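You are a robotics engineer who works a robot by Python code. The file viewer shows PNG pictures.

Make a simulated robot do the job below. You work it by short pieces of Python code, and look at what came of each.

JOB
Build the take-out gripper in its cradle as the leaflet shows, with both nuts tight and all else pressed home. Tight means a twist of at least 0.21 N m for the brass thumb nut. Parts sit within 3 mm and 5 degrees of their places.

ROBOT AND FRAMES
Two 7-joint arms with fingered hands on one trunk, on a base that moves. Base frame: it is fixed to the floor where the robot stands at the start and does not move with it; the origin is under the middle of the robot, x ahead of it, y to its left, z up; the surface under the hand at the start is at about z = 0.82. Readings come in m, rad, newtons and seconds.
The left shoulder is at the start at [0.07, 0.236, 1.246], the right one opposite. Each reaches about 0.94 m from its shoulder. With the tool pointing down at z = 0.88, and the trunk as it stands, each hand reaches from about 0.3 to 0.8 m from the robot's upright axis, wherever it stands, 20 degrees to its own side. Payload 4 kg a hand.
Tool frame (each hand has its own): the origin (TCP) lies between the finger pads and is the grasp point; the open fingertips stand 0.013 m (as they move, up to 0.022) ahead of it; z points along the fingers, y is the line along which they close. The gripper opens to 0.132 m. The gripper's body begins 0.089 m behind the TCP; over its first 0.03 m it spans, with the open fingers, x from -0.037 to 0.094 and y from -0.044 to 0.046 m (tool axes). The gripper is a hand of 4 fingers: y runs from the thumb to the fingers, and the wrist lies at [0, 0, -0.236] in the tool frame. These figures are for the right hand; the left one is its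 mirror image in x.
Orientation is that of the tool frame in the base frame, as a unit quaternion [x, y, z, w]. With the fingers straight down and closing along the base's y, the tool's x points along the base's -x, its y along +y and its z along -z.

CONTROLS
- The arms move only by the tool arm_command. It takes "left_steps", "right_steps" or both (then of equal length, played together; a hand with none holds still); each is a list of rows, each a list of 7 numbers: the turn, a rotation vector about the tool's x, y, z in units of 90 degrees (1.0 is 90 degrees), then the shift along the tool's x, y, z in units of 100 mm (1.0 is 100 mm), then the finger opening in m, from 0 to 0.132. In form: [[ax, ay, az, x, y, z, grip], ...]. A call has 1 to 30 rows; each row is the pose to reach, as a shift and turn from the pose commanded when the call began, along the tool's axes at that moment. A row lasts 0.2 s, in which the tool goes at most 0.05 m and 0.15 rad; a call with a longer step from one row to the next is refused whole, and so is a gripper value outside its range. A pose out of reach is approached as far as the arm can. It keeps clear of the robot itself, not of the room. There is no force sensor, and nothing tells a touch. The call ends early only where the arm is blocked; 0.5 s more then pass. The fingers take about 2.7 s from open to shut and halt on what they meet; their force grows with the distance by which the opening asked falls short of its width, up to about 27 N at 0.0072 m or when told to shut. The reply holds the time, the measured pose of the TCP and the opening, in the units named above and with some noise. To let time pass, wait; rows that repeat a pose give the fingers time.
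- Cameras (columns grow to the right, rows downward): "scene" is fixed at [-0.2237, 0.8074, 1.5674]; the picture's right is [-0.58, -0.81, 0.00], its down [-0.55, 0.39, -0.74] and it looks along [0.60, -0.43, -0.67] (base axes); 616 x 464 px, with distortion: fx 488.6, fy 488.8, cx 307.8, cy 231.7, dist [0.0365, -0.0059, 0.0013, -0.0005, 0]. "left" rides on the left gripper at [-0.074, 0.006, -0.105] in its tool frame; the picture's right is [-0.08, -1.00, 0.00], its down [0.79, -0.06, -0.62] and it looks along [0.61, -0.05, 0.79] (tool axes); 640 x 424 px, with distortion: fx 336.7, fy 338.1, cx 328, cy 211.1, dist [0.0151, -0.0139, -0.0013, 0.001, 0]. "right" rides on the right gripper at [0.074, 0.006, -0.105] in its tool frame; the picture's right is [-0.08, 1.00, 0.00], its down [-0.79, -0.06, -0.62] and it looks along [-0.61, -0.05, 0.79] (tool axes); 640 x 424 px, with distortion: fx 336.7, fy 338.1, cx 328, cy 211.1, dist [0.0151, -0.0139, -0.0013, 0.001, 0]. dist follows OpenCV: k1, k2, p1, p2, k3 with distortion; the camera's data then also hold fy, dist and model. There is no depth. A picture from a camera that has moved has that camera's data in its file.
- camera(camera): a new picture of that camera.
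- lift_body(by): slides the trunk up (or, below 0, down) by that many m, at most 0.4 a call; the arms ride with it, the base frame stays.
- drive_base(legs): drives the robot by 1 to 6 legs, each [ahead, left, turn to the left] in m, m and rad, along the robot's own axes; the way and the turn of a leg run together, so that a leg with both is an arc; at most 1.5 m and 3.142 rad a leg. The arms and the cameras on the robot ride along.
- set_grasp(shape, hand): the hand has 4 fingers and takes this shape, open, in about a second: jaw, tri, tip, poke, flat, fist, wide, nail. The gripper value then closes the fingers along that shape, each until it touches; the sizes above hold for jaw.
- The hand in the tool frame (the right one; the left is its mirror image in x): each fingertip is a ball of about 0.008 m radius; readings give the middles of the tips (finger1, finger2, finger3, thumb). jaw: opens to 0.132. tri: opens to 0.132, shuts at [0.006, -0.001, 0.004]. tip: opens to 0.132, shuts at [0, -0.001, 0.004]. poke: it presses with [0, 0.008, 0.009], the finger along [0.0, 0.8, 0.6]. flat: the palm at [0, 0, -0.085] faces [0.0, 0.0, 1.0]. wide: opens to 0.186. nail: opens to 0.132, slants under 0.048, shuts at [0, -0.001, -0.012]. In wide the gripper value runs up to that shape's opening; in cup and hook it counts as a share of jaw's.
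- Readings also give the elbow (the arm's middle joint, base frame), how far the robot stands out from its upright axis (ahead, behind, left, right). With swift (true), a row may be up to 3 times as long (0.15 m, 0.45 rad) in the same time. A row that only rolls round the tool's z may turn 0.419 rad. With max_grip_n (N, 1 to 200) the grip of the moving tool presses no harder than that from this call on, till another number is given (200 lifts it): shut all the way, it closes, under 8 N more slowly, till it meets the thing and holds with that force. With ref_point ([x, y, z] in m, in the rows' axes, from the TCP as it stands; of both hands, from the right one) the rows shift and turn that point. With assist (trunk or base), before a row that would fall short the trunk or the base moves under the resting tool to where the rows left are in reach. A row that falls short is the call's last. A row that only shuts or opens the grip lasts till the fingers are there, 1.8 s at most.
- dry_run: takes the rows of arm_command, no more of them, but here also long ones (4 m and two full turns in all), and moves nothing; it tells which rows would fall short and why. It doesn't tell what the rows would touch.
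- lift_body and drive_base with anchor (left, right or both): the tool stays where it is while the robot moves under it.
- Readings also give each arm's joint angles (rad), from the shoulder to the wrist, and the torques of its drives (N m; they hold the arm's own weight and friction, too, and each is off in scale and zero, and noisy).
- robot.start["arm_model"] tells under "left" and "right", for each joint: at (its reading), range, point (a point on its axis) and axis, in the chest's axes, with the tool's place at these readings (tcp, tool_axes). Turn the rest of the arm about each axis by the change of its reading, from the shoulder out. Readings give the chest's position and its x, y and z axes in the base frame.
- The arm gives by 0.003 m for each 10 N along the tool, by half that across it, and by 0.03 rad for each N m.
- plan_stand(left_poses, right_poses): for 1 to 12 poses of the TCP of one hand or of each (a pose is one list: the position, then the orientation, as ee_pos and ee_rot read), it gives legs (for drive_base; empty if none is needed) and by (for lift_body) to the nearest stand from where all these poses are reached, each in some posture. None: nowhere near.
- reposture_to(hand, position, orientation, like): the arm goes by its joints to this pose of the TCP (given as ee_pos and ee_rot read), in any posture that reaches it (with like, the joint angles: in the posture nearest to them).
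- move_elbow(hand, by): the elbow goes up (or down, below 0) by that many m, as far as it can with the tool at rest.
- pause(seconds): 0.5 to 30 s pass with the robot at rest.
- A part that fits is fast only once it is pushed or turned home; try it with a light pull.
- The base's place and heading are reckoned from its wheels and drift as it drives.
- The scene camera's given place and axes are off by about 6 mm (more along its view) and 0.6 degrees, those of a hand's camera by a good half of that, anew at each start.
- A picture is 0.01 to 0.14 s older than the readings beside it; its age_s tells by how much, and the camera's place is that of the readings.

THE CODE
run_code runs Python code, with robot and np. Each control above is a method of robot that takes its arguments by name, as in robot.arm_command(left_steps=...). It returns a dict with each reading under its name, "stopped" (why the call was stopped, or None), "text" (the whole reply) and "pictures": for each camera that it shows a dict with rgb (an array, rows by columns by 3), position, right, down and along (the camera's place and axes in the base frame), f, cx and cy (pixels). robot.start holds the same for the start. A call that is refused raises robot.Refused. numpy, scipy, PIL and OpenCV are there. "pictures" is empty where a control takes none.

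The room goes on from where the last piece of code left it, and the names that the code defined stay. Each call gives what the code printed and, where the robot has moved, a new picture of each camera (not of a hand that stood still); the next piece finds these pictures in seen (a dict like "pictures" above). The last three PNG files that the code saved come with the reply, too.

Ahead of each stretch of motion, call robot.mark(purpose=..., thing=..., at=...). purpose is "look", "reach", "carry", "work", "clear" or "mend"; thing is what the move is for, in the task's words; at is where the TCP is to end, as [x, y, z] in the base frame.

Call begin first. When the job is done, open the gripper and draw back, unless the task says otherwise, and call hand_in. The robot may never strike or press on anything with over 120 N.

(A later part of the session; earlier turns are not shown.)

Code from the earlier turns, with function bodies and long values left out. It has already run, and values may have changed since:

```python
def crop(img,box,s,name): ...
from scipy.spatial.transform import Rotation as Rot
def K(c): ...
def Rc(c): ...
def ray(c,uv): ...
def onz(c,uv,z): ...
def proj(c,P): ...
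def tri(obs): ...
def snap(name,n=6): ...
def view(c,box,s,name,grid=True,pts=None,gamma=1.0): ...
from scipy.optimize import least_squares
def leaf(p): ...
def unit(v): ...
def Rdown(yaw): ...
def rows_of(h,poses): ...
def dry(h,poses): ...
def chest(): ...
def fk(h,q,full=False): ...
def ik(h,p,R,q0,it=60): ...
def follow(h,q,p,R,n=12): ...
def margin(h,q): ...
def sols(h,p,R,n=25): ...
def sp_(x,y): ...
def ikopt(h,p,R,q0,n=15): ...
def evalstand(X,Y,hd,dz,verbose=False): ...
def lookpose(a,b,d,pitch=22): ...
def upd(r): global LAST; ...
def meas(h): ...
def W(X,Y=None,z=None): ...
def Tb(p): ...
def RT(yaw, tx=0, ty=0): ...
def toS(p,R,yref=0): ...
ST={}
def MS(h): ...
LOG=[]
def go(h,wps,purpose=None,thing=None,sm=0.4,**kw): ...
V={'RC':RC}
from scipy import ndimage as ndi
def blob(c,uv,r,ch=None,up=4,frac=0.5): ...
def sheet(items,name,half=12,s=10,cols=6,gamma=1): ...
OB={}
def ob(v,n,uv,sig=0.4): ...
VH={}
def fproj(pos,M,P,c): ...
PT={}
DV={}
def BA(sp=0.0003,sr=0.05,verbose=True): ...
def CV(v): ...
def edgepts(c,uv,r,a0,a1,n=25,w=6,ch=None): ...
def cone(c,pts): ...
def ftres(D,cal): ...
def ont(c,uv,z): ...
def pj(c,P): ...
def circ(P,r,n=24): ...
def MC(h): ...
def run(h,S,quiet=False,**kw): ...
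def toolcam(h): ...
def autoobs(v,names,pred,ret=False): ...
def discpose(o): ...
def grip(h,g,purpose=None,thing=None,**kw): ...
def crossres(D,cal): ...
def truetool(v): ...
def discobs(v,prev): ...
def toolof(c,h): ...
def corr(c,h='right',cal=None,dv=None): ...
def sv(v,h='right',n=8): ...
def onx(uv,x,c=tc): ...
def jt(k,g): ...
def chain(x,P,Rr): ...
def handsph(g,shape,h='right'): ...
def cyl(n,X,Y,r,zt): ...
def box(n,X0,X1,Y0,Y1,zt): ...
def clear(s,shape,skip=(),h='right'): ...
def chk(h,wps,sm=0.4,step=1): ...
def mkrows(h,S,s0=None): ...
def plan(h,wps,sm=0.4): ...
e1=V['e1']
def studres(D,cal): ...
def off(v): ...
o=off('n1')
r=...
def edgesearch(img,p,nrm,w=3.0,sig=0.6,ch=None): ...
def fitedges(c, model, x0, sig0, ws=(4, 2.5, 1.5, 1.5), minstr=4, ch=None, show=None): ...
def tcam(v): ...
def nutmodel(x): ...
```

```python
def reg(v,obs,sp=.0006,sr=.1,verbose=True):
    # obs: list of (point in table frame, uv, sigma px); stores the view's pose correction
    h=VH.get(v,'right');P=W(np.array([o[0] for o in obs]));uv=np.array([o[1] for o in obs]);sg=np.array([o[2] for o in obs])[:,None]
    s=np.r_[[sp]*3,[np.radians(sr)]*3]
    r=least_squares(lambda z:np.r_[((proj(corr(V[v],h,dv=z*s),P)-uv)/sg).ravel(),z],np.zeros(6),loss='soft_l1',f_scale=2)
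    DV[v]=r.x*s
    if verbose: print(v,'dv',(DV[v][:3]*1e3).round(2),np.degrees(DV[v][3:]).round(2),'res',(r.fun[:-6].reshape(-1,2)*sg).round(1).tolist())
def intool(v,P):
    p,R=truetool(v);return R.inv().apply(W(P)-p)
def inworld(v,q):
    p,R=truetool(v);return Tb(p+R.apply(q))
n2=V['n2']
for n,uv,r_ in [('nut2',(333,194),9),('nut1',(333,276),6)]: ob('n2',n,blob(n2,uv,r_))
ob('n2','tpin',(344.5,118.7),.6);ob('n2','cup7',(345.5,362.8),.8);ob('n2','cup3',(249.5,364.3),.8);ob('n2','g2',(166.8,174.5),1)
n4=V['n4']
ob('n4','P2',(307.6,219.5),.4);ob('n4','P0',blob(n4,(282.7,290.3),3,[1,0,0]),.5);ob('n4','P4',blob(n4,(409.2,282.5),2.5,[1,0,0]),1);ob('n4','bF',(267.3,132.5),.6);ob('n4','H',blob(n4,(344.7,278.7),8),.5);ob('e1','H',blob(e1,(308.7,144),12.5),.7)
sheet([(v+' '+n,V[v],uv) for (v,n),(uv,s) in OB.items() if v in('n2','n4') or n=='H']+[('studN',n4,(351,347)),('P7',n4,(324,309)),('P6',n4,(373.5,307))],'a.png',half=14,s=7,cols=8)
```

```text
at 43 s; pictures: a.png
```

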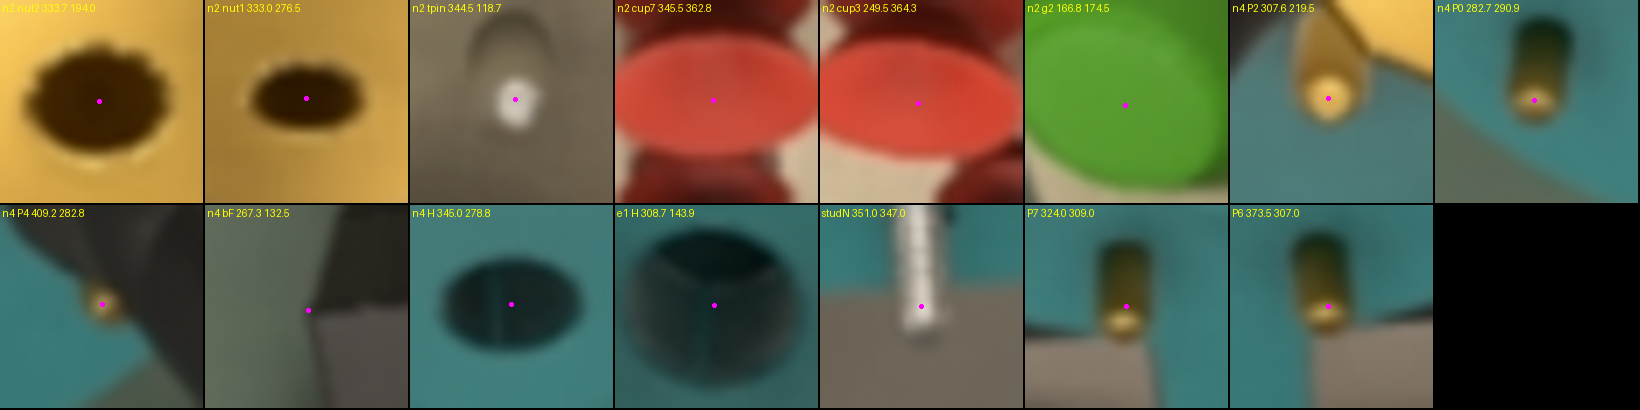

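```python
OB[('n4','P5')]=OB.pop(('n4','P4'));ob('n4','P7',(323.7,311.5),.5);ob('n4','studN',(351.6,351.2),.6);ob('n4','bF',(267.6,133),.6);ob('n2','g2',(165.5,173.3),1);ob('n2','cup7',(345.8,362.2),.8)
for n in BA(sp=.0005,sr=.07):
    if n[0] in 'PHsn': print(n,PT[n])
q=intool('n2',PT['nut2']);print('nut2 in tool',q)
x,sd,e,ok=fitedges(tcam('n2'),nutmodel,[*q,0,0,np.radians(25),.010,.0136],[.002,.002,.00001,.004,.004,.2,.001,.0005],show='a.png');print(x*1e3,np.degrees(x[3:6]),e,ok);NUT=x[6:].copy()
for v,y,a in [('n3',.002,20),('n4',.0015,19)]:
    x,sd,e,ok=fitedges(tcam(v),nutmodel,[0.0,y,0.0,0,0,np.radians(a),*NUT],[.002,.002,.002,.05,.05,.2,1e-6,1e-6],show='b.png')
    print(v,(x[:3]*1e3).round(2),np.degrees(x[3:6]).round(1),(x[6:]*1e3).round(2),'sd',(sd[:3]*1e3).round(2),np.degrees(sd[3:5]).round(1),e,ok)
o=off('n4');Rn=Rot.from_rotvec([x[3],x[4],0]);print('nut bottom',inworld('n4',x[:3]+Rn.apply([0,0,.010])),inworld('n4',x[:3]+Rn.apply([0,0,.015])),'stud',PT['studF'])
```

```text
right cal mm [-1.91 -2.13  2.72] deg [-0.16 -0.25  0.01] sd [0.33 0.35 0.5 ] [0.09 0.09 0.09]
left cal mm [-0.  0.  0.] deg [-0.  0.  0.] sd [3. 3. 3.] [0.35 0.35 0.35]
RC rms 0.18 dv [0.09 0.   0.25] [ 0.   -0.03 -0.06] []
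d1 rms 0.2 dv [ 0.4  -0.37  0.46] [-0.02 -0.05 -0.02] []
d2 rms 0.11 dv [ 0.35 -0.29 -0.09] [-0.01 -0.01 -0.  ] []
d3 rms 0.12 dv [-0.61  0.23  0.08] [0. 0. 0.] []
d5 rms 0.84 dv [ 0.09 -0.06 -0.52] [ 0.   -0.    0.03] [('sNb', [2.2, 0.5]), ('sFb', [-2.0, 0.6])]
d6 rms 0.3 dv [-0.87  0.11 -0.1 ] [-0.    0.03  0.02] []
d8 rms 0.26 dv [0.53 0.23 0.35] [0.   0.01 0.  ] []
e1 rms 0.21 dv [ 0.18 -0.04  0.28] [ 0.02 -0.    0.01] []
n1 rms 0.16 dv [ 0.15 -0.02 -0.95] [-0.   -0.    0.05] []
n2 rms 0.29 dv [-0.05  0.15 -0.24] [-0.02 -0.   -0.01] []
n4 rms 0.4 dv [-0.05  0.05  0.1 ] [ 0.   -0.    0.01] [('P5', [1.2, 0.7])]
nut2 [ 0.6032 -0.0215  0.8423]
studF [ 0.5243 -0.0533  0.9022]
studN [ 0.3545 -0.0562  0.9016]
sNb [ 0.3545 -0.0561  0.8748]
sFb [ 0.5243 -0.0533  0.8753]
nut1 [0.6035 0.0245 0.8423]
P0 [ 0.422  -0.0141  0.8957]
P1 [ 0.4566 -0.0136  0.8957]
P2 [ 0.4814 -0.0375  0.8962]
P4 [ 0.4578 -0.0981  0.8944]
P5 [ 0.4233 -0.097   0.8965]
P7 [ 0.398  -0.0388  0.896 ]
H [ 0.44   -0.0554  0.9038]
nut2 in tool [-0.0009  0.0005  0.0005]
[ -0.876    0.5545   0.5033  -0.0375 -39.3835 424.0548  11.6222  13.3188] [-0.0022 -2.2565 24.2966] 0.1767944584175051 1.0
n3 [-0.19  2.87 -0.12] [ 3.  -2.8 20.5] [11.62 13.32] sd [0.15 0.05 0.23] [0.5 0.3] 0.18273493404839264 1.0
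n4 [-1.54  2.31  2.81] [ 1.6 -2.7 17.8] [11.62 13.32] sd [0.22 0.07 0.35] [0.7 0.4] 0.3275698317808186 1.0
true-cmd [2.14 0.49 1.02] [-0.2   0.29 -0.21]
nut bottom [ 0.5237 -0.0556  0.9232] [ 0.5235 -0.0555  0.9182] stud [ 0.5243 -0.0533  0.9022]
at 43 s; pictures: a.png, b.png
```

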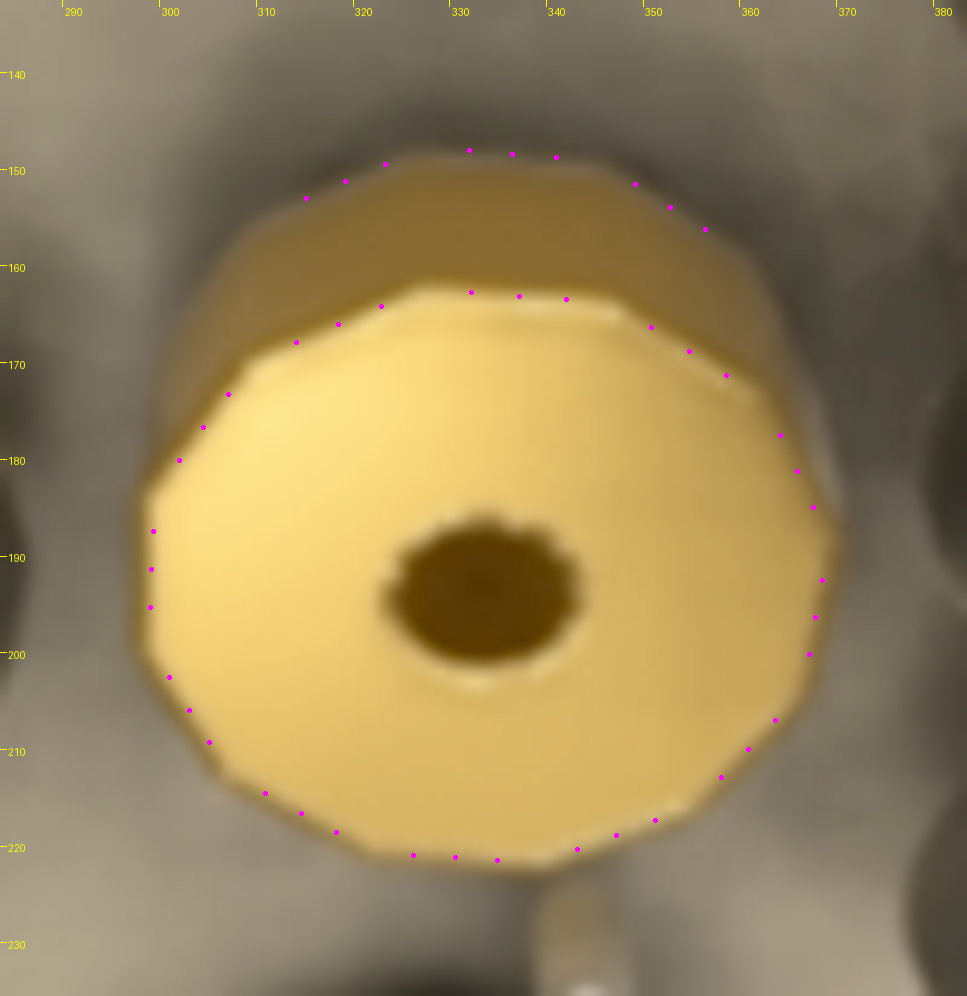

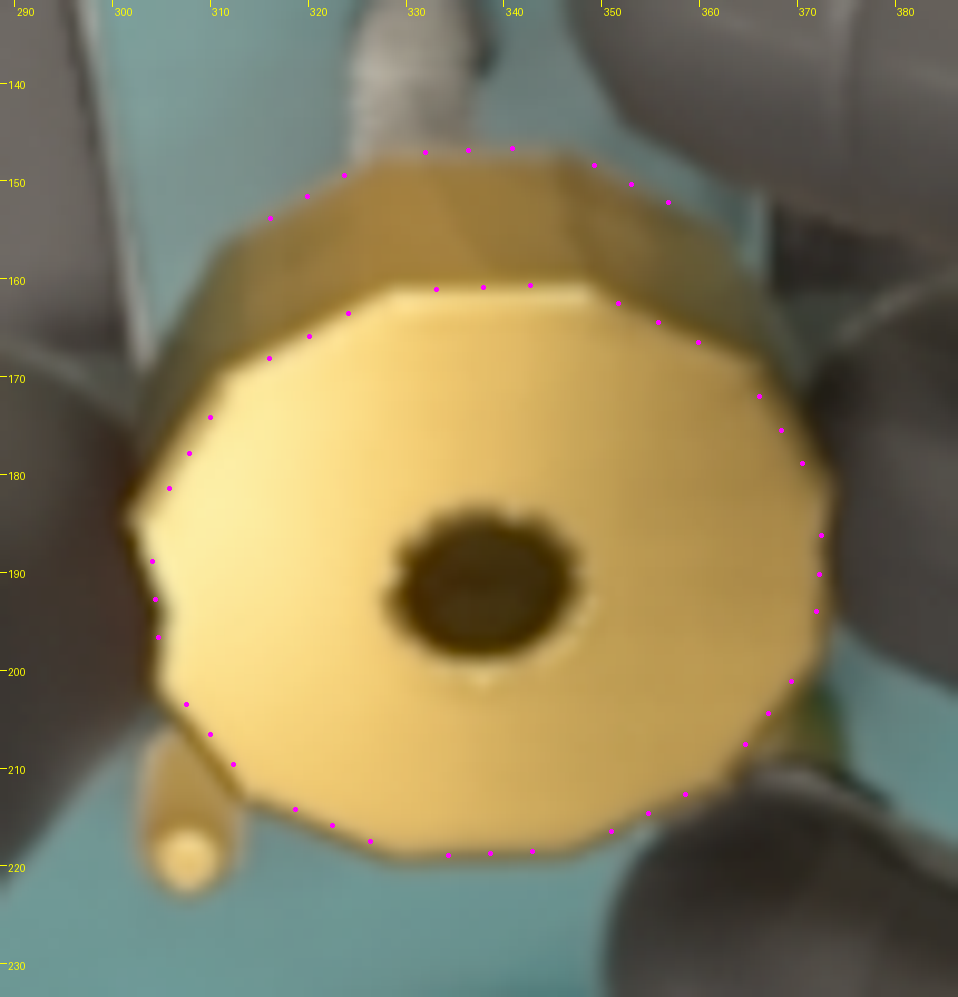

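```python
r=go('right',[dict(dX=-0.0008,dY=0.00205,dz=-0.011,v=0.04),dict(dz=-0.010,v=0.02)],'carry','brass thumb nut')
sv('n5');print(blob(V['n5'],(338,191.3),9),r['right_fingertips'])
view(V['n5'],(230,80,450,320),4,'a.png',gamma=.7,pts=pj(corr(V['n5']),np.array([PT[n] for n in ['P0','P2','P7','H','studF','bF','studN']])))
```

```text
t 44.5 cmd [  0.5227  -0.052    0.914  180.       0.       0.       0.018 ] | err rd [ 0.2 -0.2  1.7] [-0.3   0.44 -0.17] cam [2.6 0.6 2.1] [-0.31  0.23 -0.28] w 0.0184 
    q [ 2.    0.77 -2.22  1.85 -1.16  0.19 -2.1 ] tau [20.08 -3.94  8.58 -0.81  0.07 -0.24  0.14]
[337.6997 191.8448] [[0.0228, 0.0144, 0.0042], [0.0, 0.021, 0.005], [-0.0228, 0.0149, 0.0051], [0.0, -0.0188, 0.0038]]
at 45 s; pictures: scene, right, a.png
```

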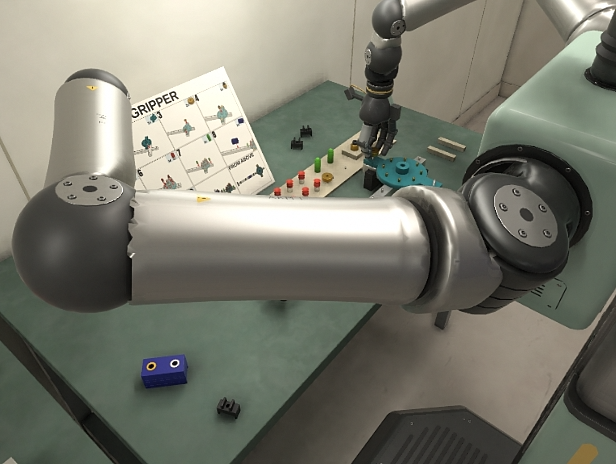

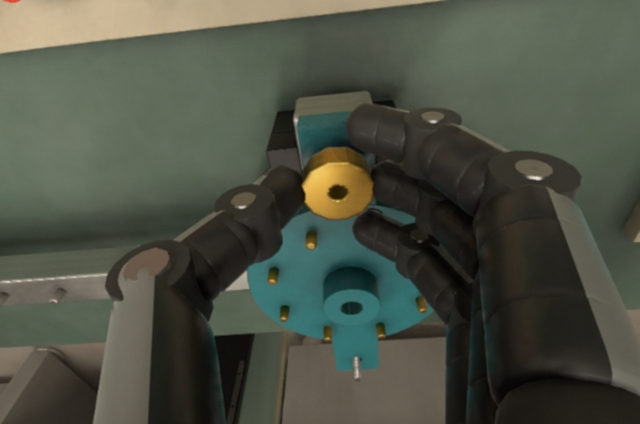

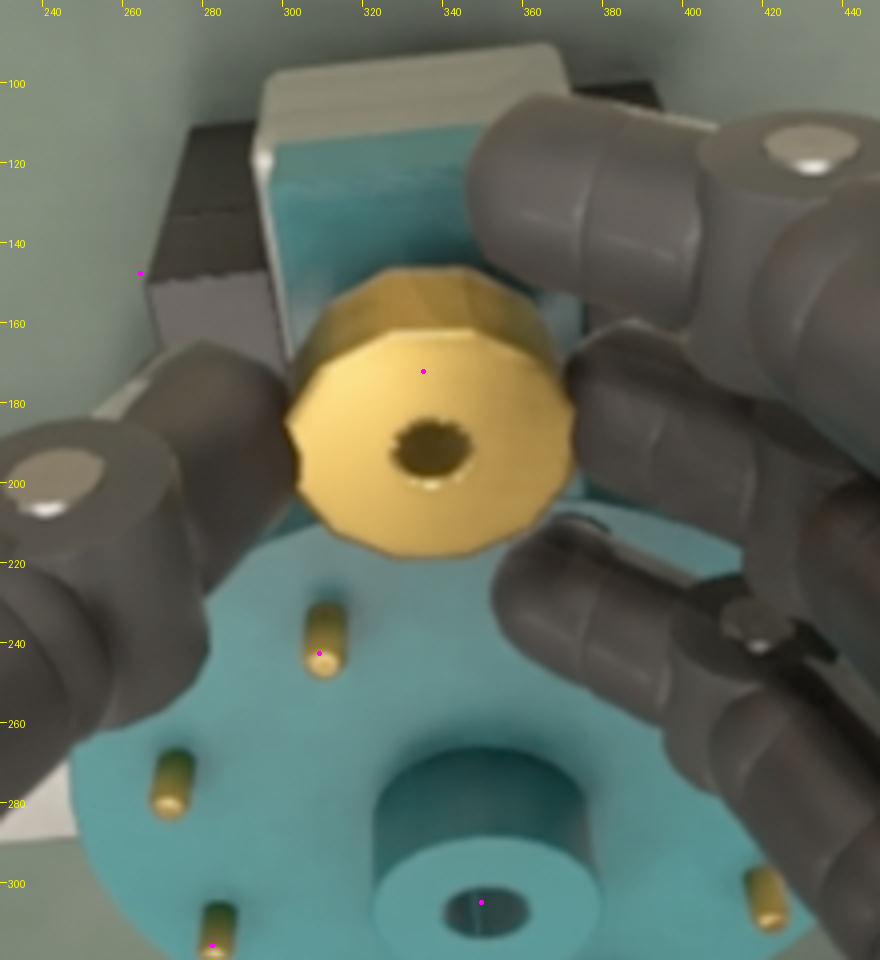

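```python
def pinobs(v,names,r=3.2,shift=(0,0),sig=.5):
    c=corr(V[v],VH.get(v,'right'),dv=DV.get(v));out=[]
    for n in names:
        uv=pj(c,PT[n])+shift;dist=np.linalg.norm(W(PT[n])-c['position'])
        b=blob(V[v],uv,337*0.002/dist*.9,[1,0,0]) if n[0]=='P' else blob(V[v],uv,337*.006/dist*.85)
        ob(v,n,b,sig);out.append((PT[n],b,sig))
    return out
n5=V['n5']
ob('n5','P2',(310.4,245.6));ob('n5','P1',(271.7,280.9));ob('n5','P0',(283,318.2));ob('n5','H',blob(n5,(351,307.3),8));ob('n5','bF',(266.2,149.8),.6)
ob('n5','P5',(421.3,310),.6)
print(pj(corr(n5),PT['P4']),pj(corr(n5),PT['P5']))
reg('n5',[(PT[n],uv,s) for (v,n),(uv,s) in OB.items() if v=='n5']);off('n5')
print('stud top in tool',intool('n5',PT['studF'])*1e3)
for v,y,a in [('n4',.0015,19),('n5',.0015,19)]:
    x,sd,e,ok=fitedges(tcam(v),nutmodel,[-0.0005,.002,0.0015,0,0,np.radians(a),.0105,.0135],[.002,.002,.0003,.05,.05,.2,1e-6,1e-4])
    print(v,(x[:3]*1e3).round(2),np.degrees(x[3:6]).round(1),(x[6:]*1e3).round(2),e,ok)
S=snap('scene',16);view(S,(345,125,405,185),16,'a.png',gamma=.6)
```

```text
[427.3346 265.4465] [420.6537 308.427 ]
n5 dv [ 0.56  0.64 -1.06] [-0.01 -0.03  0.03] res [[-0.1, -0.2], [0.2, -0.3], [0.2, 0.0], [-0.3, -0.2], [-0.6, 0.4], [0.4, 0.7]]
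true-cmd [2.1  0.71 0.82] [-0.28  0.36 -0.25]
stud top in tool [-0.5491  2.0256 12.6495]
n4 [-0.75  2.25  1.69] [ 1.5 -0.8 18.1] [10.5  13.37] 0.1534317142204625 1.0
n5 [-0.67  1.92  1.43] [ 0.4  2.7 17.6] [10.5  13.55] 0.11611440306120432 0.9555555555555556
at 45 s; pictures: a.png
```

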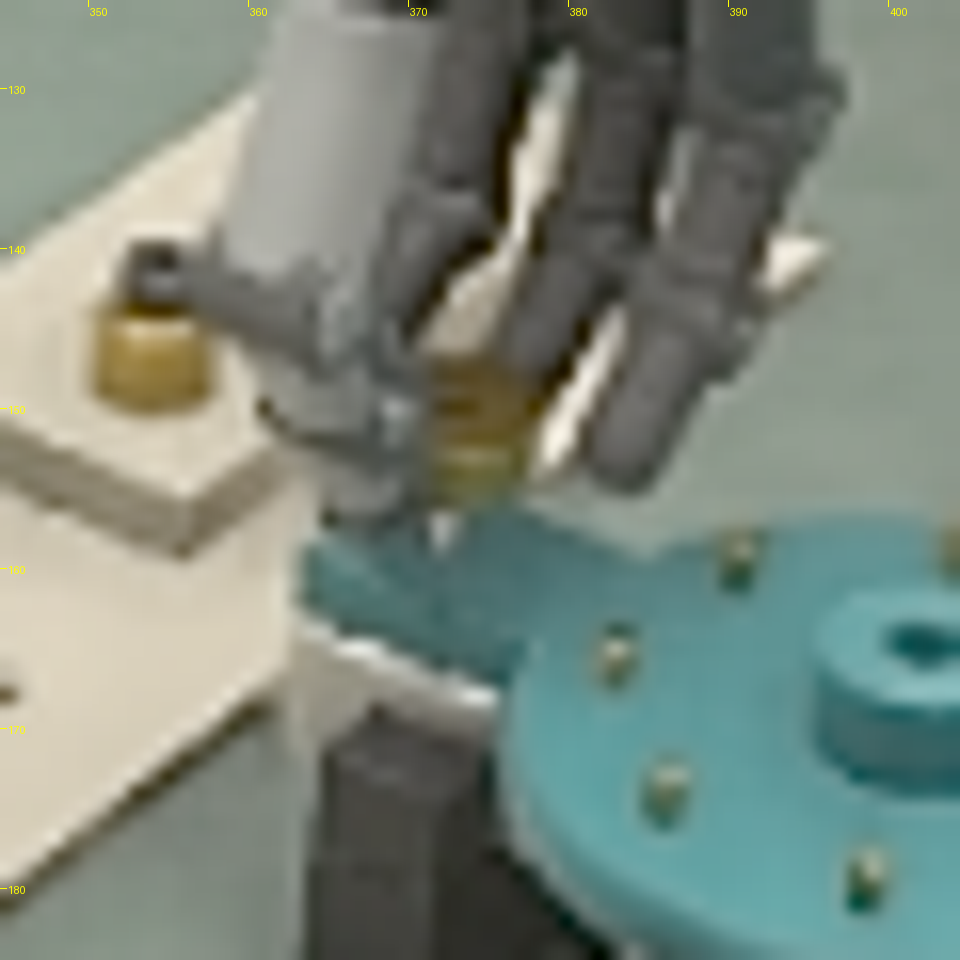

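```python
def nutfit(v,x0=None,show=None):
    best=None
    for a in [3,11,18,26]:
        for dv in ([0] if x0 is None else [0]):
            c=tcam(v);q=x0 if x0 is not None else [-0.0005,.002,0.0015]
            res=fitedges(c,nutmodel,[*q,0,0,np.radians(a),.0105,.0135],[.002,.002,.0015,.03,.03,.2,1e-6,5e-5])
            if best is None or res[2]<best[2]: best=res
    x,sd,e,ok=best;print(v,'nut in tool',(x[:3]*1e3).round(2),'tilt,phase',np.degrees(x[3:6]).round(1),round(e,2),round(ok,2));return x
r=go('right',[dict(dz=-0.003,v=0.015)],'carry','brass thumb nut')
sv('n6');print(blob(V['n6'],(338,192),9),r['right_fingertips'])
def autoreg(v,names,it=2):
    for k in range(it): obs=pinobs(v,names);reg(v,obs,verbose=k==it-1)
    return off(v)
PT['P6']=PT['H']+[0,0,0]+(PT['H']-PT['P2'])*[1,1,0]+[0,0,PT['P2'][2]-PT['H'][2]];PT['P3']=PT['H']+(PT['H']-PT['P7'])*[1,1,0]+[0,0,PT['P7'][2]-PT['H'][2]]
DV['n6']=DV['n5'].copy();autoreg('n6',['P0','P1','P2','H']);print('stud top in tool',intool('n6',PT['studF'])*1e3);x=nutfit('n6')
view(V['n6'],(230,80,450,340),4,'a.png',gamma=.7,pts=pj(CV('n6'),np.array([PT[n] for n in ['P0','P2','P7','H','studF','bF','studN']])))
```

```text
t 45.3 cmd [  0.5227  -0.052    0.911  180.       0.       0.       0.018 ] | err rd [2.3 1.  1.1] [-0.3   0.44 -0.17] cam [2.1 1.9 1.5] [-0.44  0.23 -0.33] w 0.0196 
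    q [ 1.99  0.77 -2.22  1.85 -1.15  0.18 -2.1 ] tau [19.5  -4.42  8.36 -0.8   0.18 -0.16  0.18]
[337.1049 191.9777] [[0.0228, 0.0144, 0.0042], [0.0, 0.021, 0.005], [-0.0229, 0.0151, 0.0045], [0.0, -0.0188, 0.0038]]
n6 dv [ 0.08 -0.77 -0.31] [-0.   -0.01  0.04] res [[0.2, 0.2], [0.3, -0.2], [-0.2, 0.1], [-0.1, -0.2]]
true-cmd [2.1  0.68 0.97] [-0.33  0.34 -0.26]
stud top in tool [-0.5223  2.0055  9.8028]
n6 nut in tool [-0.46  1.7   1.05] tilt,phase [ 0.2  3.3 17. ] 0.11 0.96
at 45 s; pictures: scene, a.png
```

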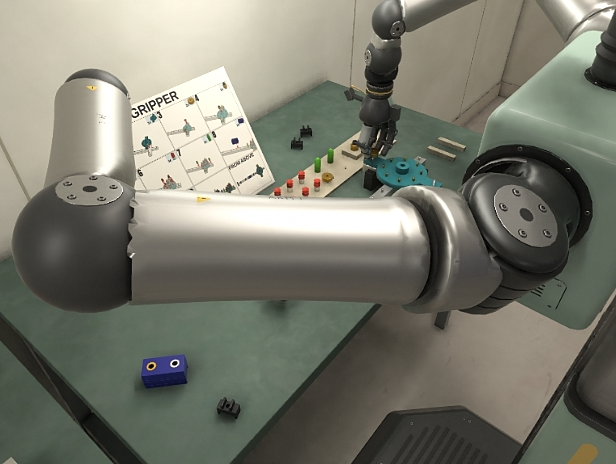

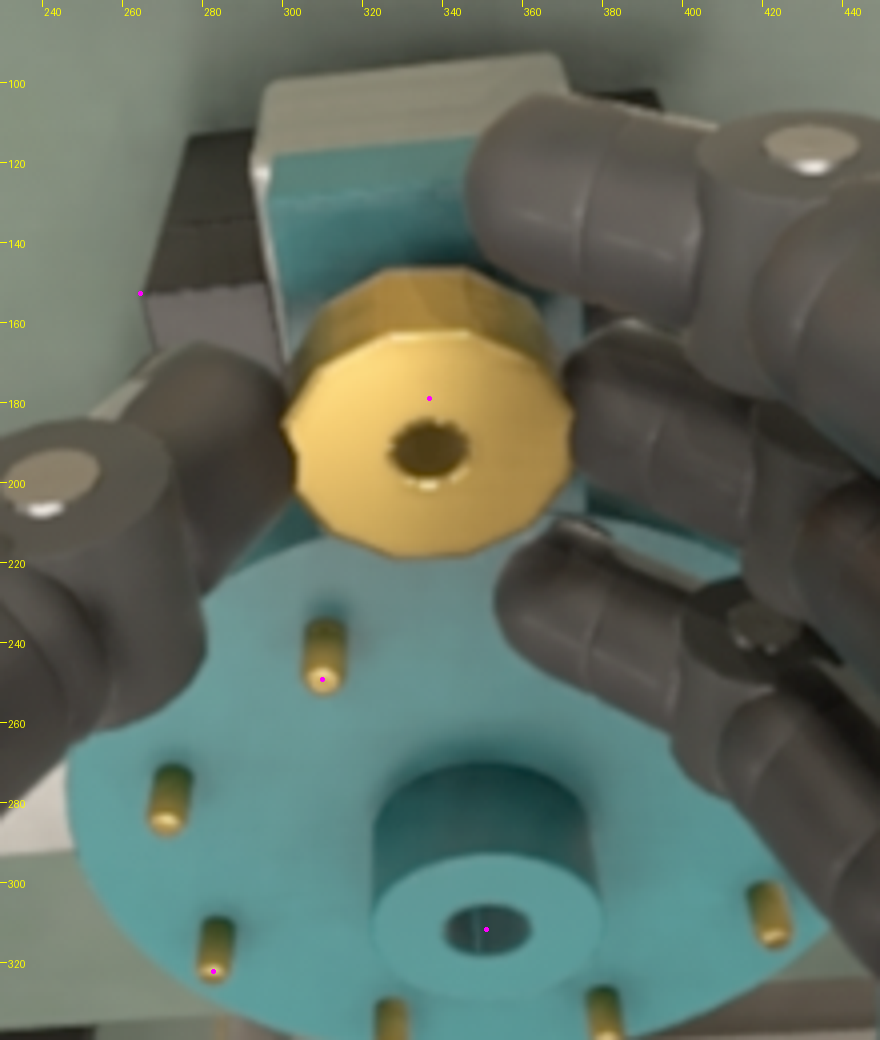

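```python
def step(v,prev,wps,names,purpose,thing,**kw):
    r=go('right',wps,purpose,thing,**kw);sv(v);DV[v]=np.zeros(6);return autoreg(v,names,3)
o=step('n7','n6',[dict(dz=-0.0045,v=0.015)],['P0','P1','P2','H'],'carry','brass thumb nut')
print('stud top in tool',intool('n7',PT['studF'])*1e3);x=nutfit('n7',[-.0005,.0017,.001]);print('nut top',inworld('n7',x[:3]))
view(V['n7'],(230,80,450,340),4,'a.png',gamma=.7,pts=pj(CV('n7'),np.array([PT[n] for n in ['P0','P2','P7','H','studF','bF','studN']])))
```

```text
t 46.6 cmd [  0.5227  -0.052    0.9065 180.       0.       0.       0.018 ] | err rd [1.9 0.8 2.1] [-0.3   0.44 -0.17] cam [2.8 0.6 1.4] [-0.34  0.19 -0.31] w 0.0187 
    q [ 1.98  0.77 -2.23  1.84 -1.14  0.18 -2.1 ] tau [17.49 -4.65  8.02  0.21  0.04 -0.01  0.17]
n7 dv [ 0.14 -0.38 -0.47] [-0.   -0.02  0.02] res [[0.0, 0.1], [0.3, -0.1], [-0.1, 0.1], [-0.1, -0.2]]
true-cmd [2.4  0.33 1.29] [-0.3   0.33 -0.24]
stud top in tool [-0.8032  1.6782  5.6188]
n7 nut in tool [0.13 1.92 0.55] tilt,phase [-0.2  0.4 18. ] 0.13 0.98
nut top [ 0.5252 -0.0535  0.9073]
at 47 s; pictures: scene, right, a.png
```

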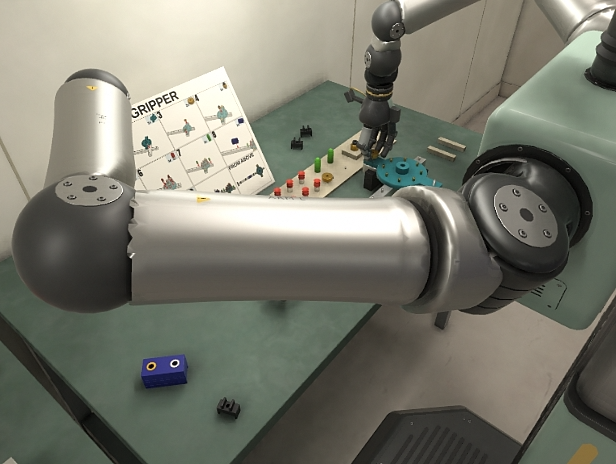

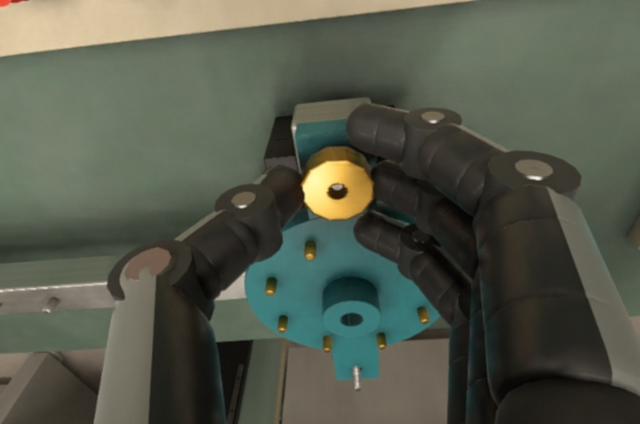

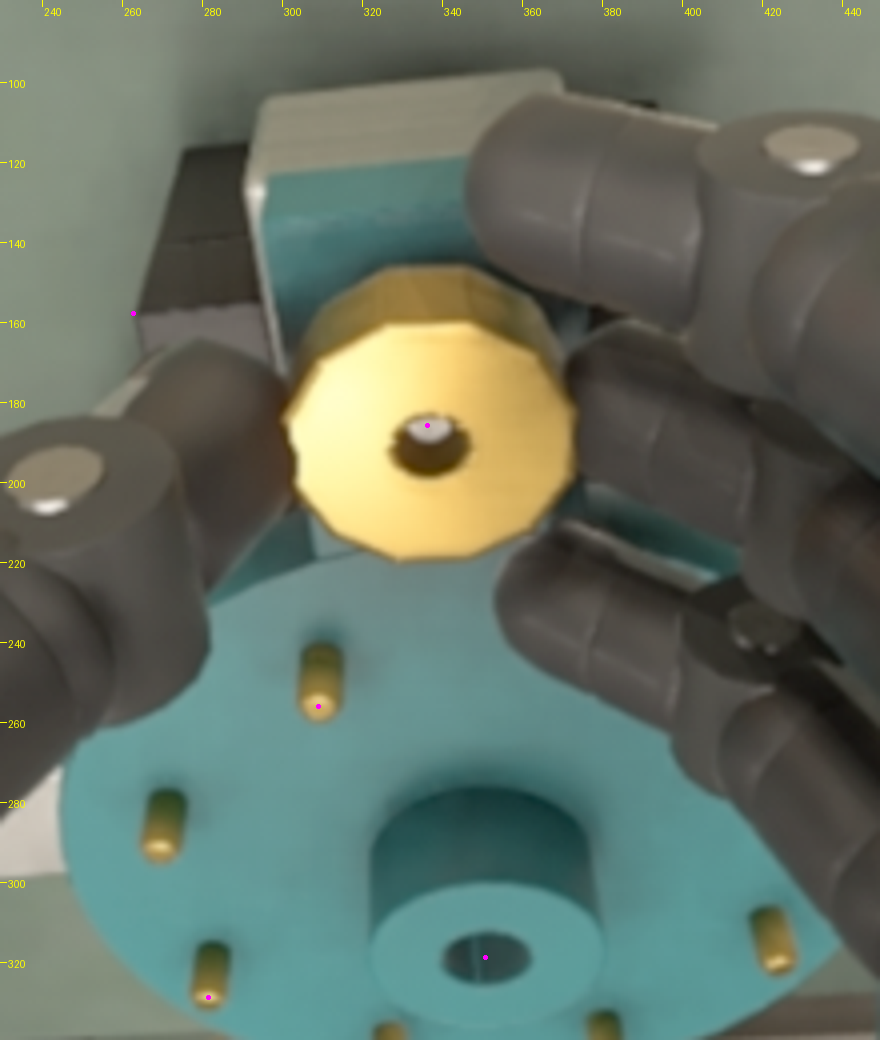

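```python
def roll(h,deg,ref,g=None,dz=0.0,maxstep=22,purpose=None,thing=None,pre=(),post=(),**kw):
    # deg>0: clockwise seen from above; ref: axis point in the tool frame
    s=ST[h];g=s[6] if g is None else g
    n=int(np.ceil(abs(deg)/maxstep))+1
    w=np.ones(n);
    if n>2: w[0]=w[-1]=.5
    a=np.cumsum(w)/w.sum()
    rows=[[0,0,0,0,0,0,float(x)] for x in pre]+[[0,0,float(deg*k/90),0,0,float(-dz*k/.1),float(g)] for k in a]
    rows+=[rows[-1][:6]+[float(x)] for x in post]
    R0_=RT(*s[3:6]);R1=R0_*Rot.from_euler('z',deg,degrees=True);p1=W(s[:3])+R0_.apply(np.array(ref)+[0,0,-dz])-R1.apply(ref)
    if purpose: robot.mark(purpose=purpose,thing=thing,at=[float(x) for x in p1])
    r=upd(robot.arm_command(**{h+'_steps':rows},ref_point=[float(x) for x in ref],**kw))
    ST[h]=np.r_[toS(p1,R1,s[3]-deg),rows[-1][6]];m=MS(h);mc=MC(h);e=m-ST[h][:6];ec=mc-ST[h][:6]
    LOG.append((h,r['t'],ST[h].copy(),m,r[h+'_gripper_width'],np.array(r[h+'_joint torques']),np.array(r[h+'_joint angles']),mc))
    print('t',r['t'],'cmd',ST[h].round(4),'| err rd',(e[:3]*1e3).round(1),e[3:].round(2),'cam',(ec[:3]*1e3).round(1),ec[3:].round(2),'w',r[h+'_gripper_width'],'\n    q',np.round(r[h+'_joint angles'],2),'tau',np.array(r[h+'_joint torques']))
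    if r.get('stopped'): print(r['text']);raise RuntimeError('stopped')
    return r
r=roll('right',270,[-0.0005,0.0018,0],purpose='work',thing='brass thumb nut')
sv('n8');x=nutfit('n8',[-.0002,.0017,.001]);print('nut top',inworld('n8',x[:3]),r['right_fingertips'])
view(V['n8'],(60,20,500,300),3.5,'a.png',gamma=.7,pts=pj(corr(V['n8']),np.array([PT[n] for n in ['P0','P1','P2','P3','P4','P7','H','studF','bF','studN','tpin','nut1']])))
```

```text
t 49.9 cmd [  0.5204  -0.0532   0.9065 -90.      -0.       0.       0.018 ] | err rd [-0.1  1.7  0.4] [-0.14  0.14 -0.18] cam [ 1.1  1.6 -0.7] [-0.02  0.19 -0.09] w 0.0193 
    q [ 1.84  0.83 -2.02  1.83 -1.29  0.11  2.56] tau [19.06 -2.11  8.64 -0.51 -0.64 -0.13  0.18]
n8 nut in tool [ 0.15  3.14 -1.61] tilt,phase [-1.1 -1.1 32.1] 0.13 0.96
nut top [ 0.524  -0.0514  0.908 ] [[0.0228, 0.0144, 0.0042], [-0.0005, 0.0219, 0.0048], [-0.0223, 0.0145, 0.0043], [-0.0003, -0.0182, 0.0027]]
at 50 s; pictures: scene, right, a.png
```

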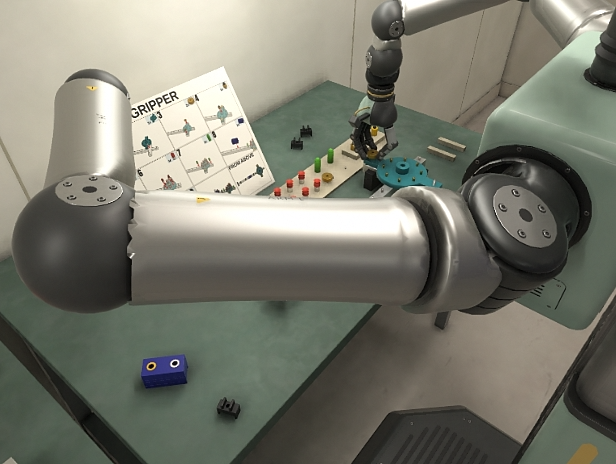

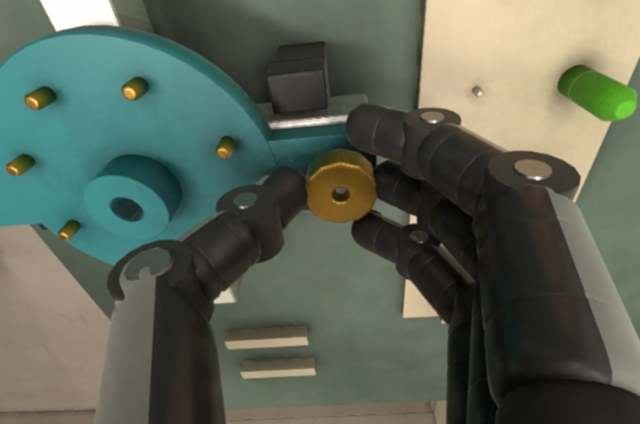

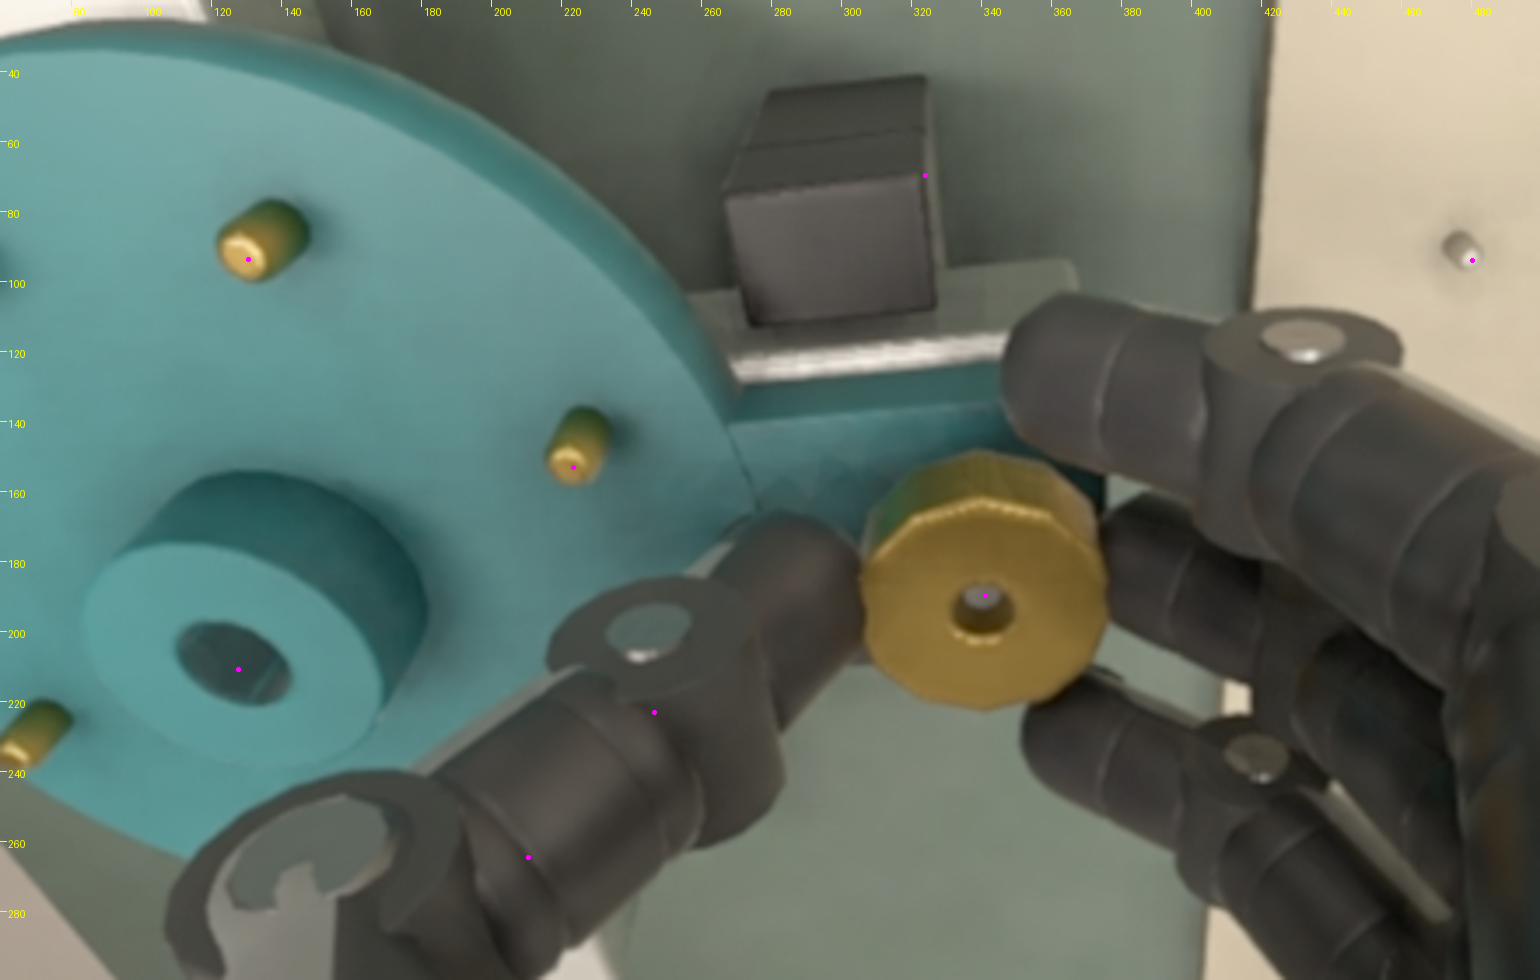

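```python
n8=V['n8']
DV['n8']=np.zeros(6);autoreg('n8',['P0','P1','P2','H','P7'],3)
def onaxis(v,uv,XY):
    c=CV(v);d=Tb(ray(c,uv));o=Tb(c['position']);t=((XY[:2]-o[:2])@d[:2])/(d[:2]@d[:2]);P=o+t*d;return P[2],np.linalg.norm(P[:2]-XY[:2])
for v in ['n7','n8']:
    x=nutfit(v,[-.0002,.002,.0005]);uv=proj(tcam(v),x[:3]);print(v,uv,onaxis(v,uv,PT['studF']))
sheet([('n7',V['n7'],(336.7,190)),('n8',n8,(340.3,193))],'a.png',half=42,s=9,gamma=.8)
```

```text
n8 dv [ 0.56 -0.11  0.71] [-0.01  0.12  0.04] res [[-0.4, 0.5], [0.8, -0.3], [-0.2, -0.2], [0.6, -0.2], [-0.6, 0.5]]
true-cmd [1.   1.42 0.55] [-0.04  0.04 -0.12]
n7 nut in tool [0.13 1.93 0.56] tilt,phase [-0.2  0.4 17.7] 0.12 0.98
n7 [337.198  191.3837] (np.float64(0.9059326132295271), np.float64(0.00021102009416216504))
n8 nut in tool [ 0.11  3.08 -1.56] tilt,phase [-1.1 -1.2 31.8] 0.17 0.93
n8 [340.467  194.5655] (np.float64(0.9063764310867695), np.float64(0.00013912579175831007))
at 50 s; pictures: a.png
```

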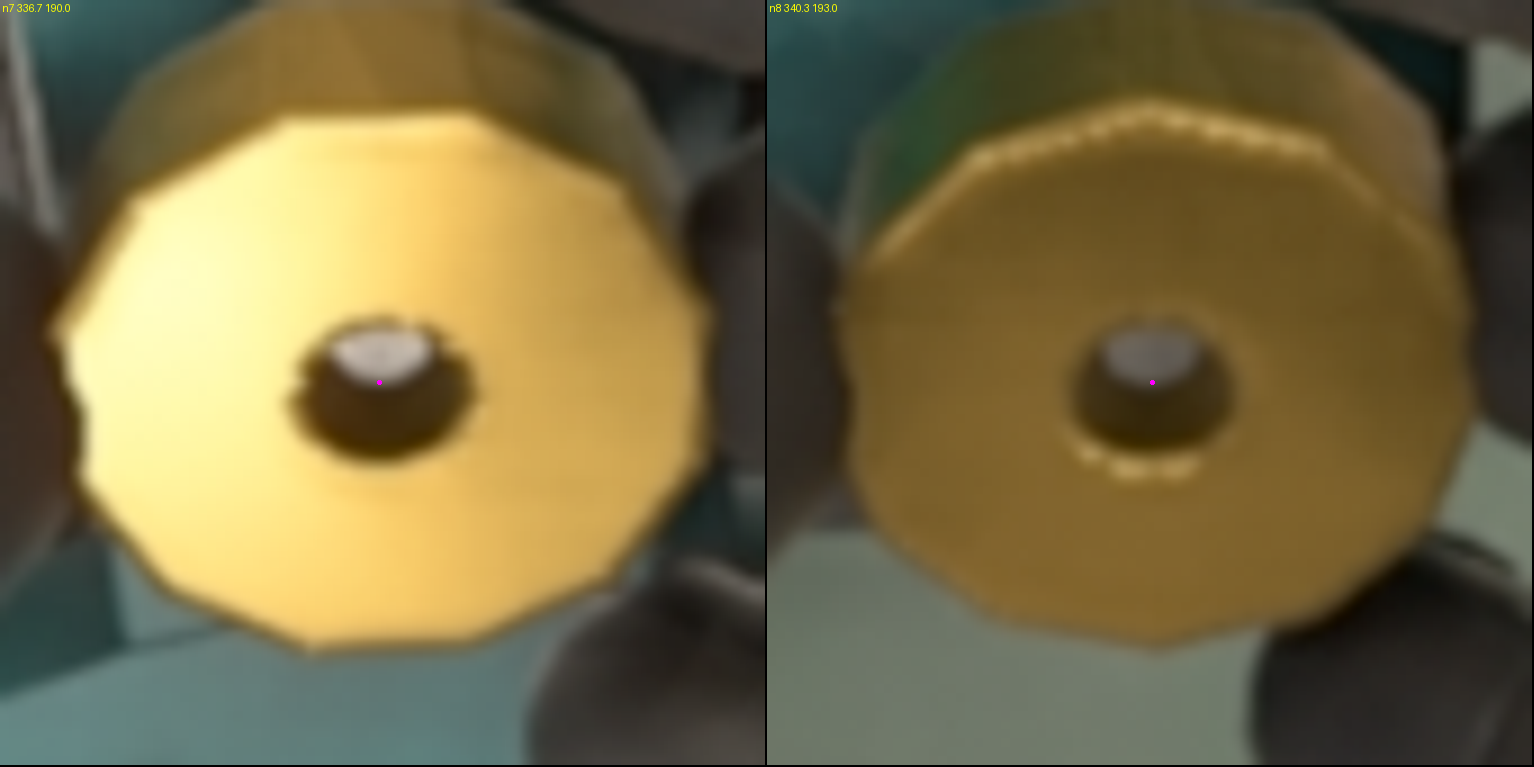

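```python
for a,b in [((428,32),(371,363.3)),((419.5,128.3),(261,365))]:
    P,e=tri([(CV('RC'),a),(CV('n1'),b)]);print(Tb(P),e)
for z in [.826,.828,.83]: print(z,ont(CV('n2'),(344,113),z),ont(CV('n8'),(477,90),z),PT['tpin'])
print('ear top',ont(CV('e1'),[(511,83.5),(496,142.5)],.8875),[onaxis('n8',(326,99),PT['bF'])])
for z in [.886,.888]: print(z,ont(CV('e1'),[(511,83.5),(496,142.5),(112,113.5),(137,167.5)],z),ont(CV('n4'),[(295.5,107.5)],z),ont(CV('n1'),[(549,35.5),(517,134.5)],z))
```

```text
[0.5647 0.2375 0.8264] [array([-0.1, -0.5]), array([-0.5,  0.2])]
[0.6751 0.2398 0.8258] [array([-0. , -0.1]), array([-0.1,  0.1])]
0.826 [ 0.5991 -0.046   0.826 ] [ 0.6009 -0.0483  0.826 ] [ 0.5992 -0.0471  0.8338]
0.828 [ 0.5992 -0.0468  0.828 ] [ 0.6    -0.0475  0.828 ] [ 0.5992 -0.0471  0.8338]
0.83 [ 0.5993 -0.0476  0.83  ] [ 0.5992 -0.0468  0.83  ] [ 0.5992 -0.0471  0.8338]
ear top [[ 0.5392 -0.0379  0.8875]
 [ 0.5399 -0.0691  0.8875]] [(np.float64(0.9012222936489709), np.float64(0.0013441838872314655))]
0.886 [[ 0.5399 -0.0384  0.886 ]
 [ 0.5407 -0.0699  0.886 ]
 [ 0.3399 -0.0414  0.886 ]
 [ 0.3396 -0.0732  0.886 ]] [[ 0.5399 -0.0383  0.886 ]] [[ 0.5392 -0.0695  0.886 ]
 [ 0.5379 -0.0376  0.886 ]]
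0.888 [[ 0.5389 -0.0377  0.888 ]
 [ 0.5396 -0.0688  0.888 ]
 [ 0.3412 -0.0407  0.888 ]
 [ 0.341  -0.0721  0.888 ]] [[ 0.5406 -0.0386  0.888 ]] [[ 0.5404 -0.0699  0.888 ]
 [ 0.5392 -0.0385  0.888 ]]
at 50 s; pictures: none, as the robot has not moved
```

```python
def rewind(h,axis,z,yaw,ref=(0,0.0005,0),g=0.035,thing='brass thumb nut'):
    s=ST[h];ref=np.array(ref,float);R0_=RT(*s[3:6]);deg=s[3]-yaw
    d=R0_.inv().apply(W(axis[0],axis[1],z)-(W(s[:3])+R0_.apply(ref)))
    n=int(np.ceil(abs(deg)/23))+1;w=np.ones(n);w[0]=w[-1]=.5;a=np.cumsum(w)/w.sum()
    rows=[[0,0,0,0,0,0,g],[0,0,0,*(d/.1),g]]+[[0,0,deg*k/90,*(d/.1),g] for k in a]
    rows=[[float(x) for x in r] for r in rows];R1=R0_*Rot.from_euler('z',deg,degrees=True);p1=W(axis[0],axis[1],z)-R1.apply(ref)
    robot.mark(purpose='work',thing=thing,at=[float(x) for x in p1])
    r=upd(robot.arm_command(**{h+'_steps':rows},ref_point=[float(x) for x in ref]))
    ST[h]=np.r_[toS(p1,R1,yaw),g];e=MS(h)-ST[h][:6];ec=MC(h)-ST[h][:6]
    print('t',r['t'],'cmd',ST[h].round(4),'| err rd',(e[:3]*1e3).round(1),e[3:].round(2),'cam',(ec[:3]*1e3).round(1),ec[3:].round(2),'w',r[h+'_gripper_width'],'\n    q',np.round(r[h+'_joint angles'],2),'tau',np.array(r[h+'_joint torques']))
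    if r.get('stopped'): print(r['text']);raise RuntimeError('stopped')
    return r
AX=[0.5226,-0.0540]
r=rewind('right',AX,0.9045,212)
sv('n9');x=nutfit('n9',[0,.0005,.0005])
view(V['n9'],(230,80,450,340),4,'a.png',gamma=.7,pts=pj(corr(V['n9']),np.array([PT[n] for n in ['P0','P1','P2','P7','H','studF','bF','studN']])))
```

```text
t 54.8 cmd [  0.5223  -0.0536   0.9045 212.      -0.       0.       0.035 ] | err rd [2.1 0.3 1.7] [ 0.18  0.05 -0.34] cam [3.2 1.1 1.7] [ 0.08  0.09 -0.31] w 0.0344 
    q [ 2.    0.75 -2.27  1.84 -1.12  0.19 -2.67] tau [19.9  -3.47  8.4  -1.43  0.05 -0.31  0.17]
n9 nut in tool [ 0.77  0.67 -1.93] tilt,phase [-2.5 -0.6 32.7] 0.18 0.98
at 55 s; pictures: scene, right, a.png
```

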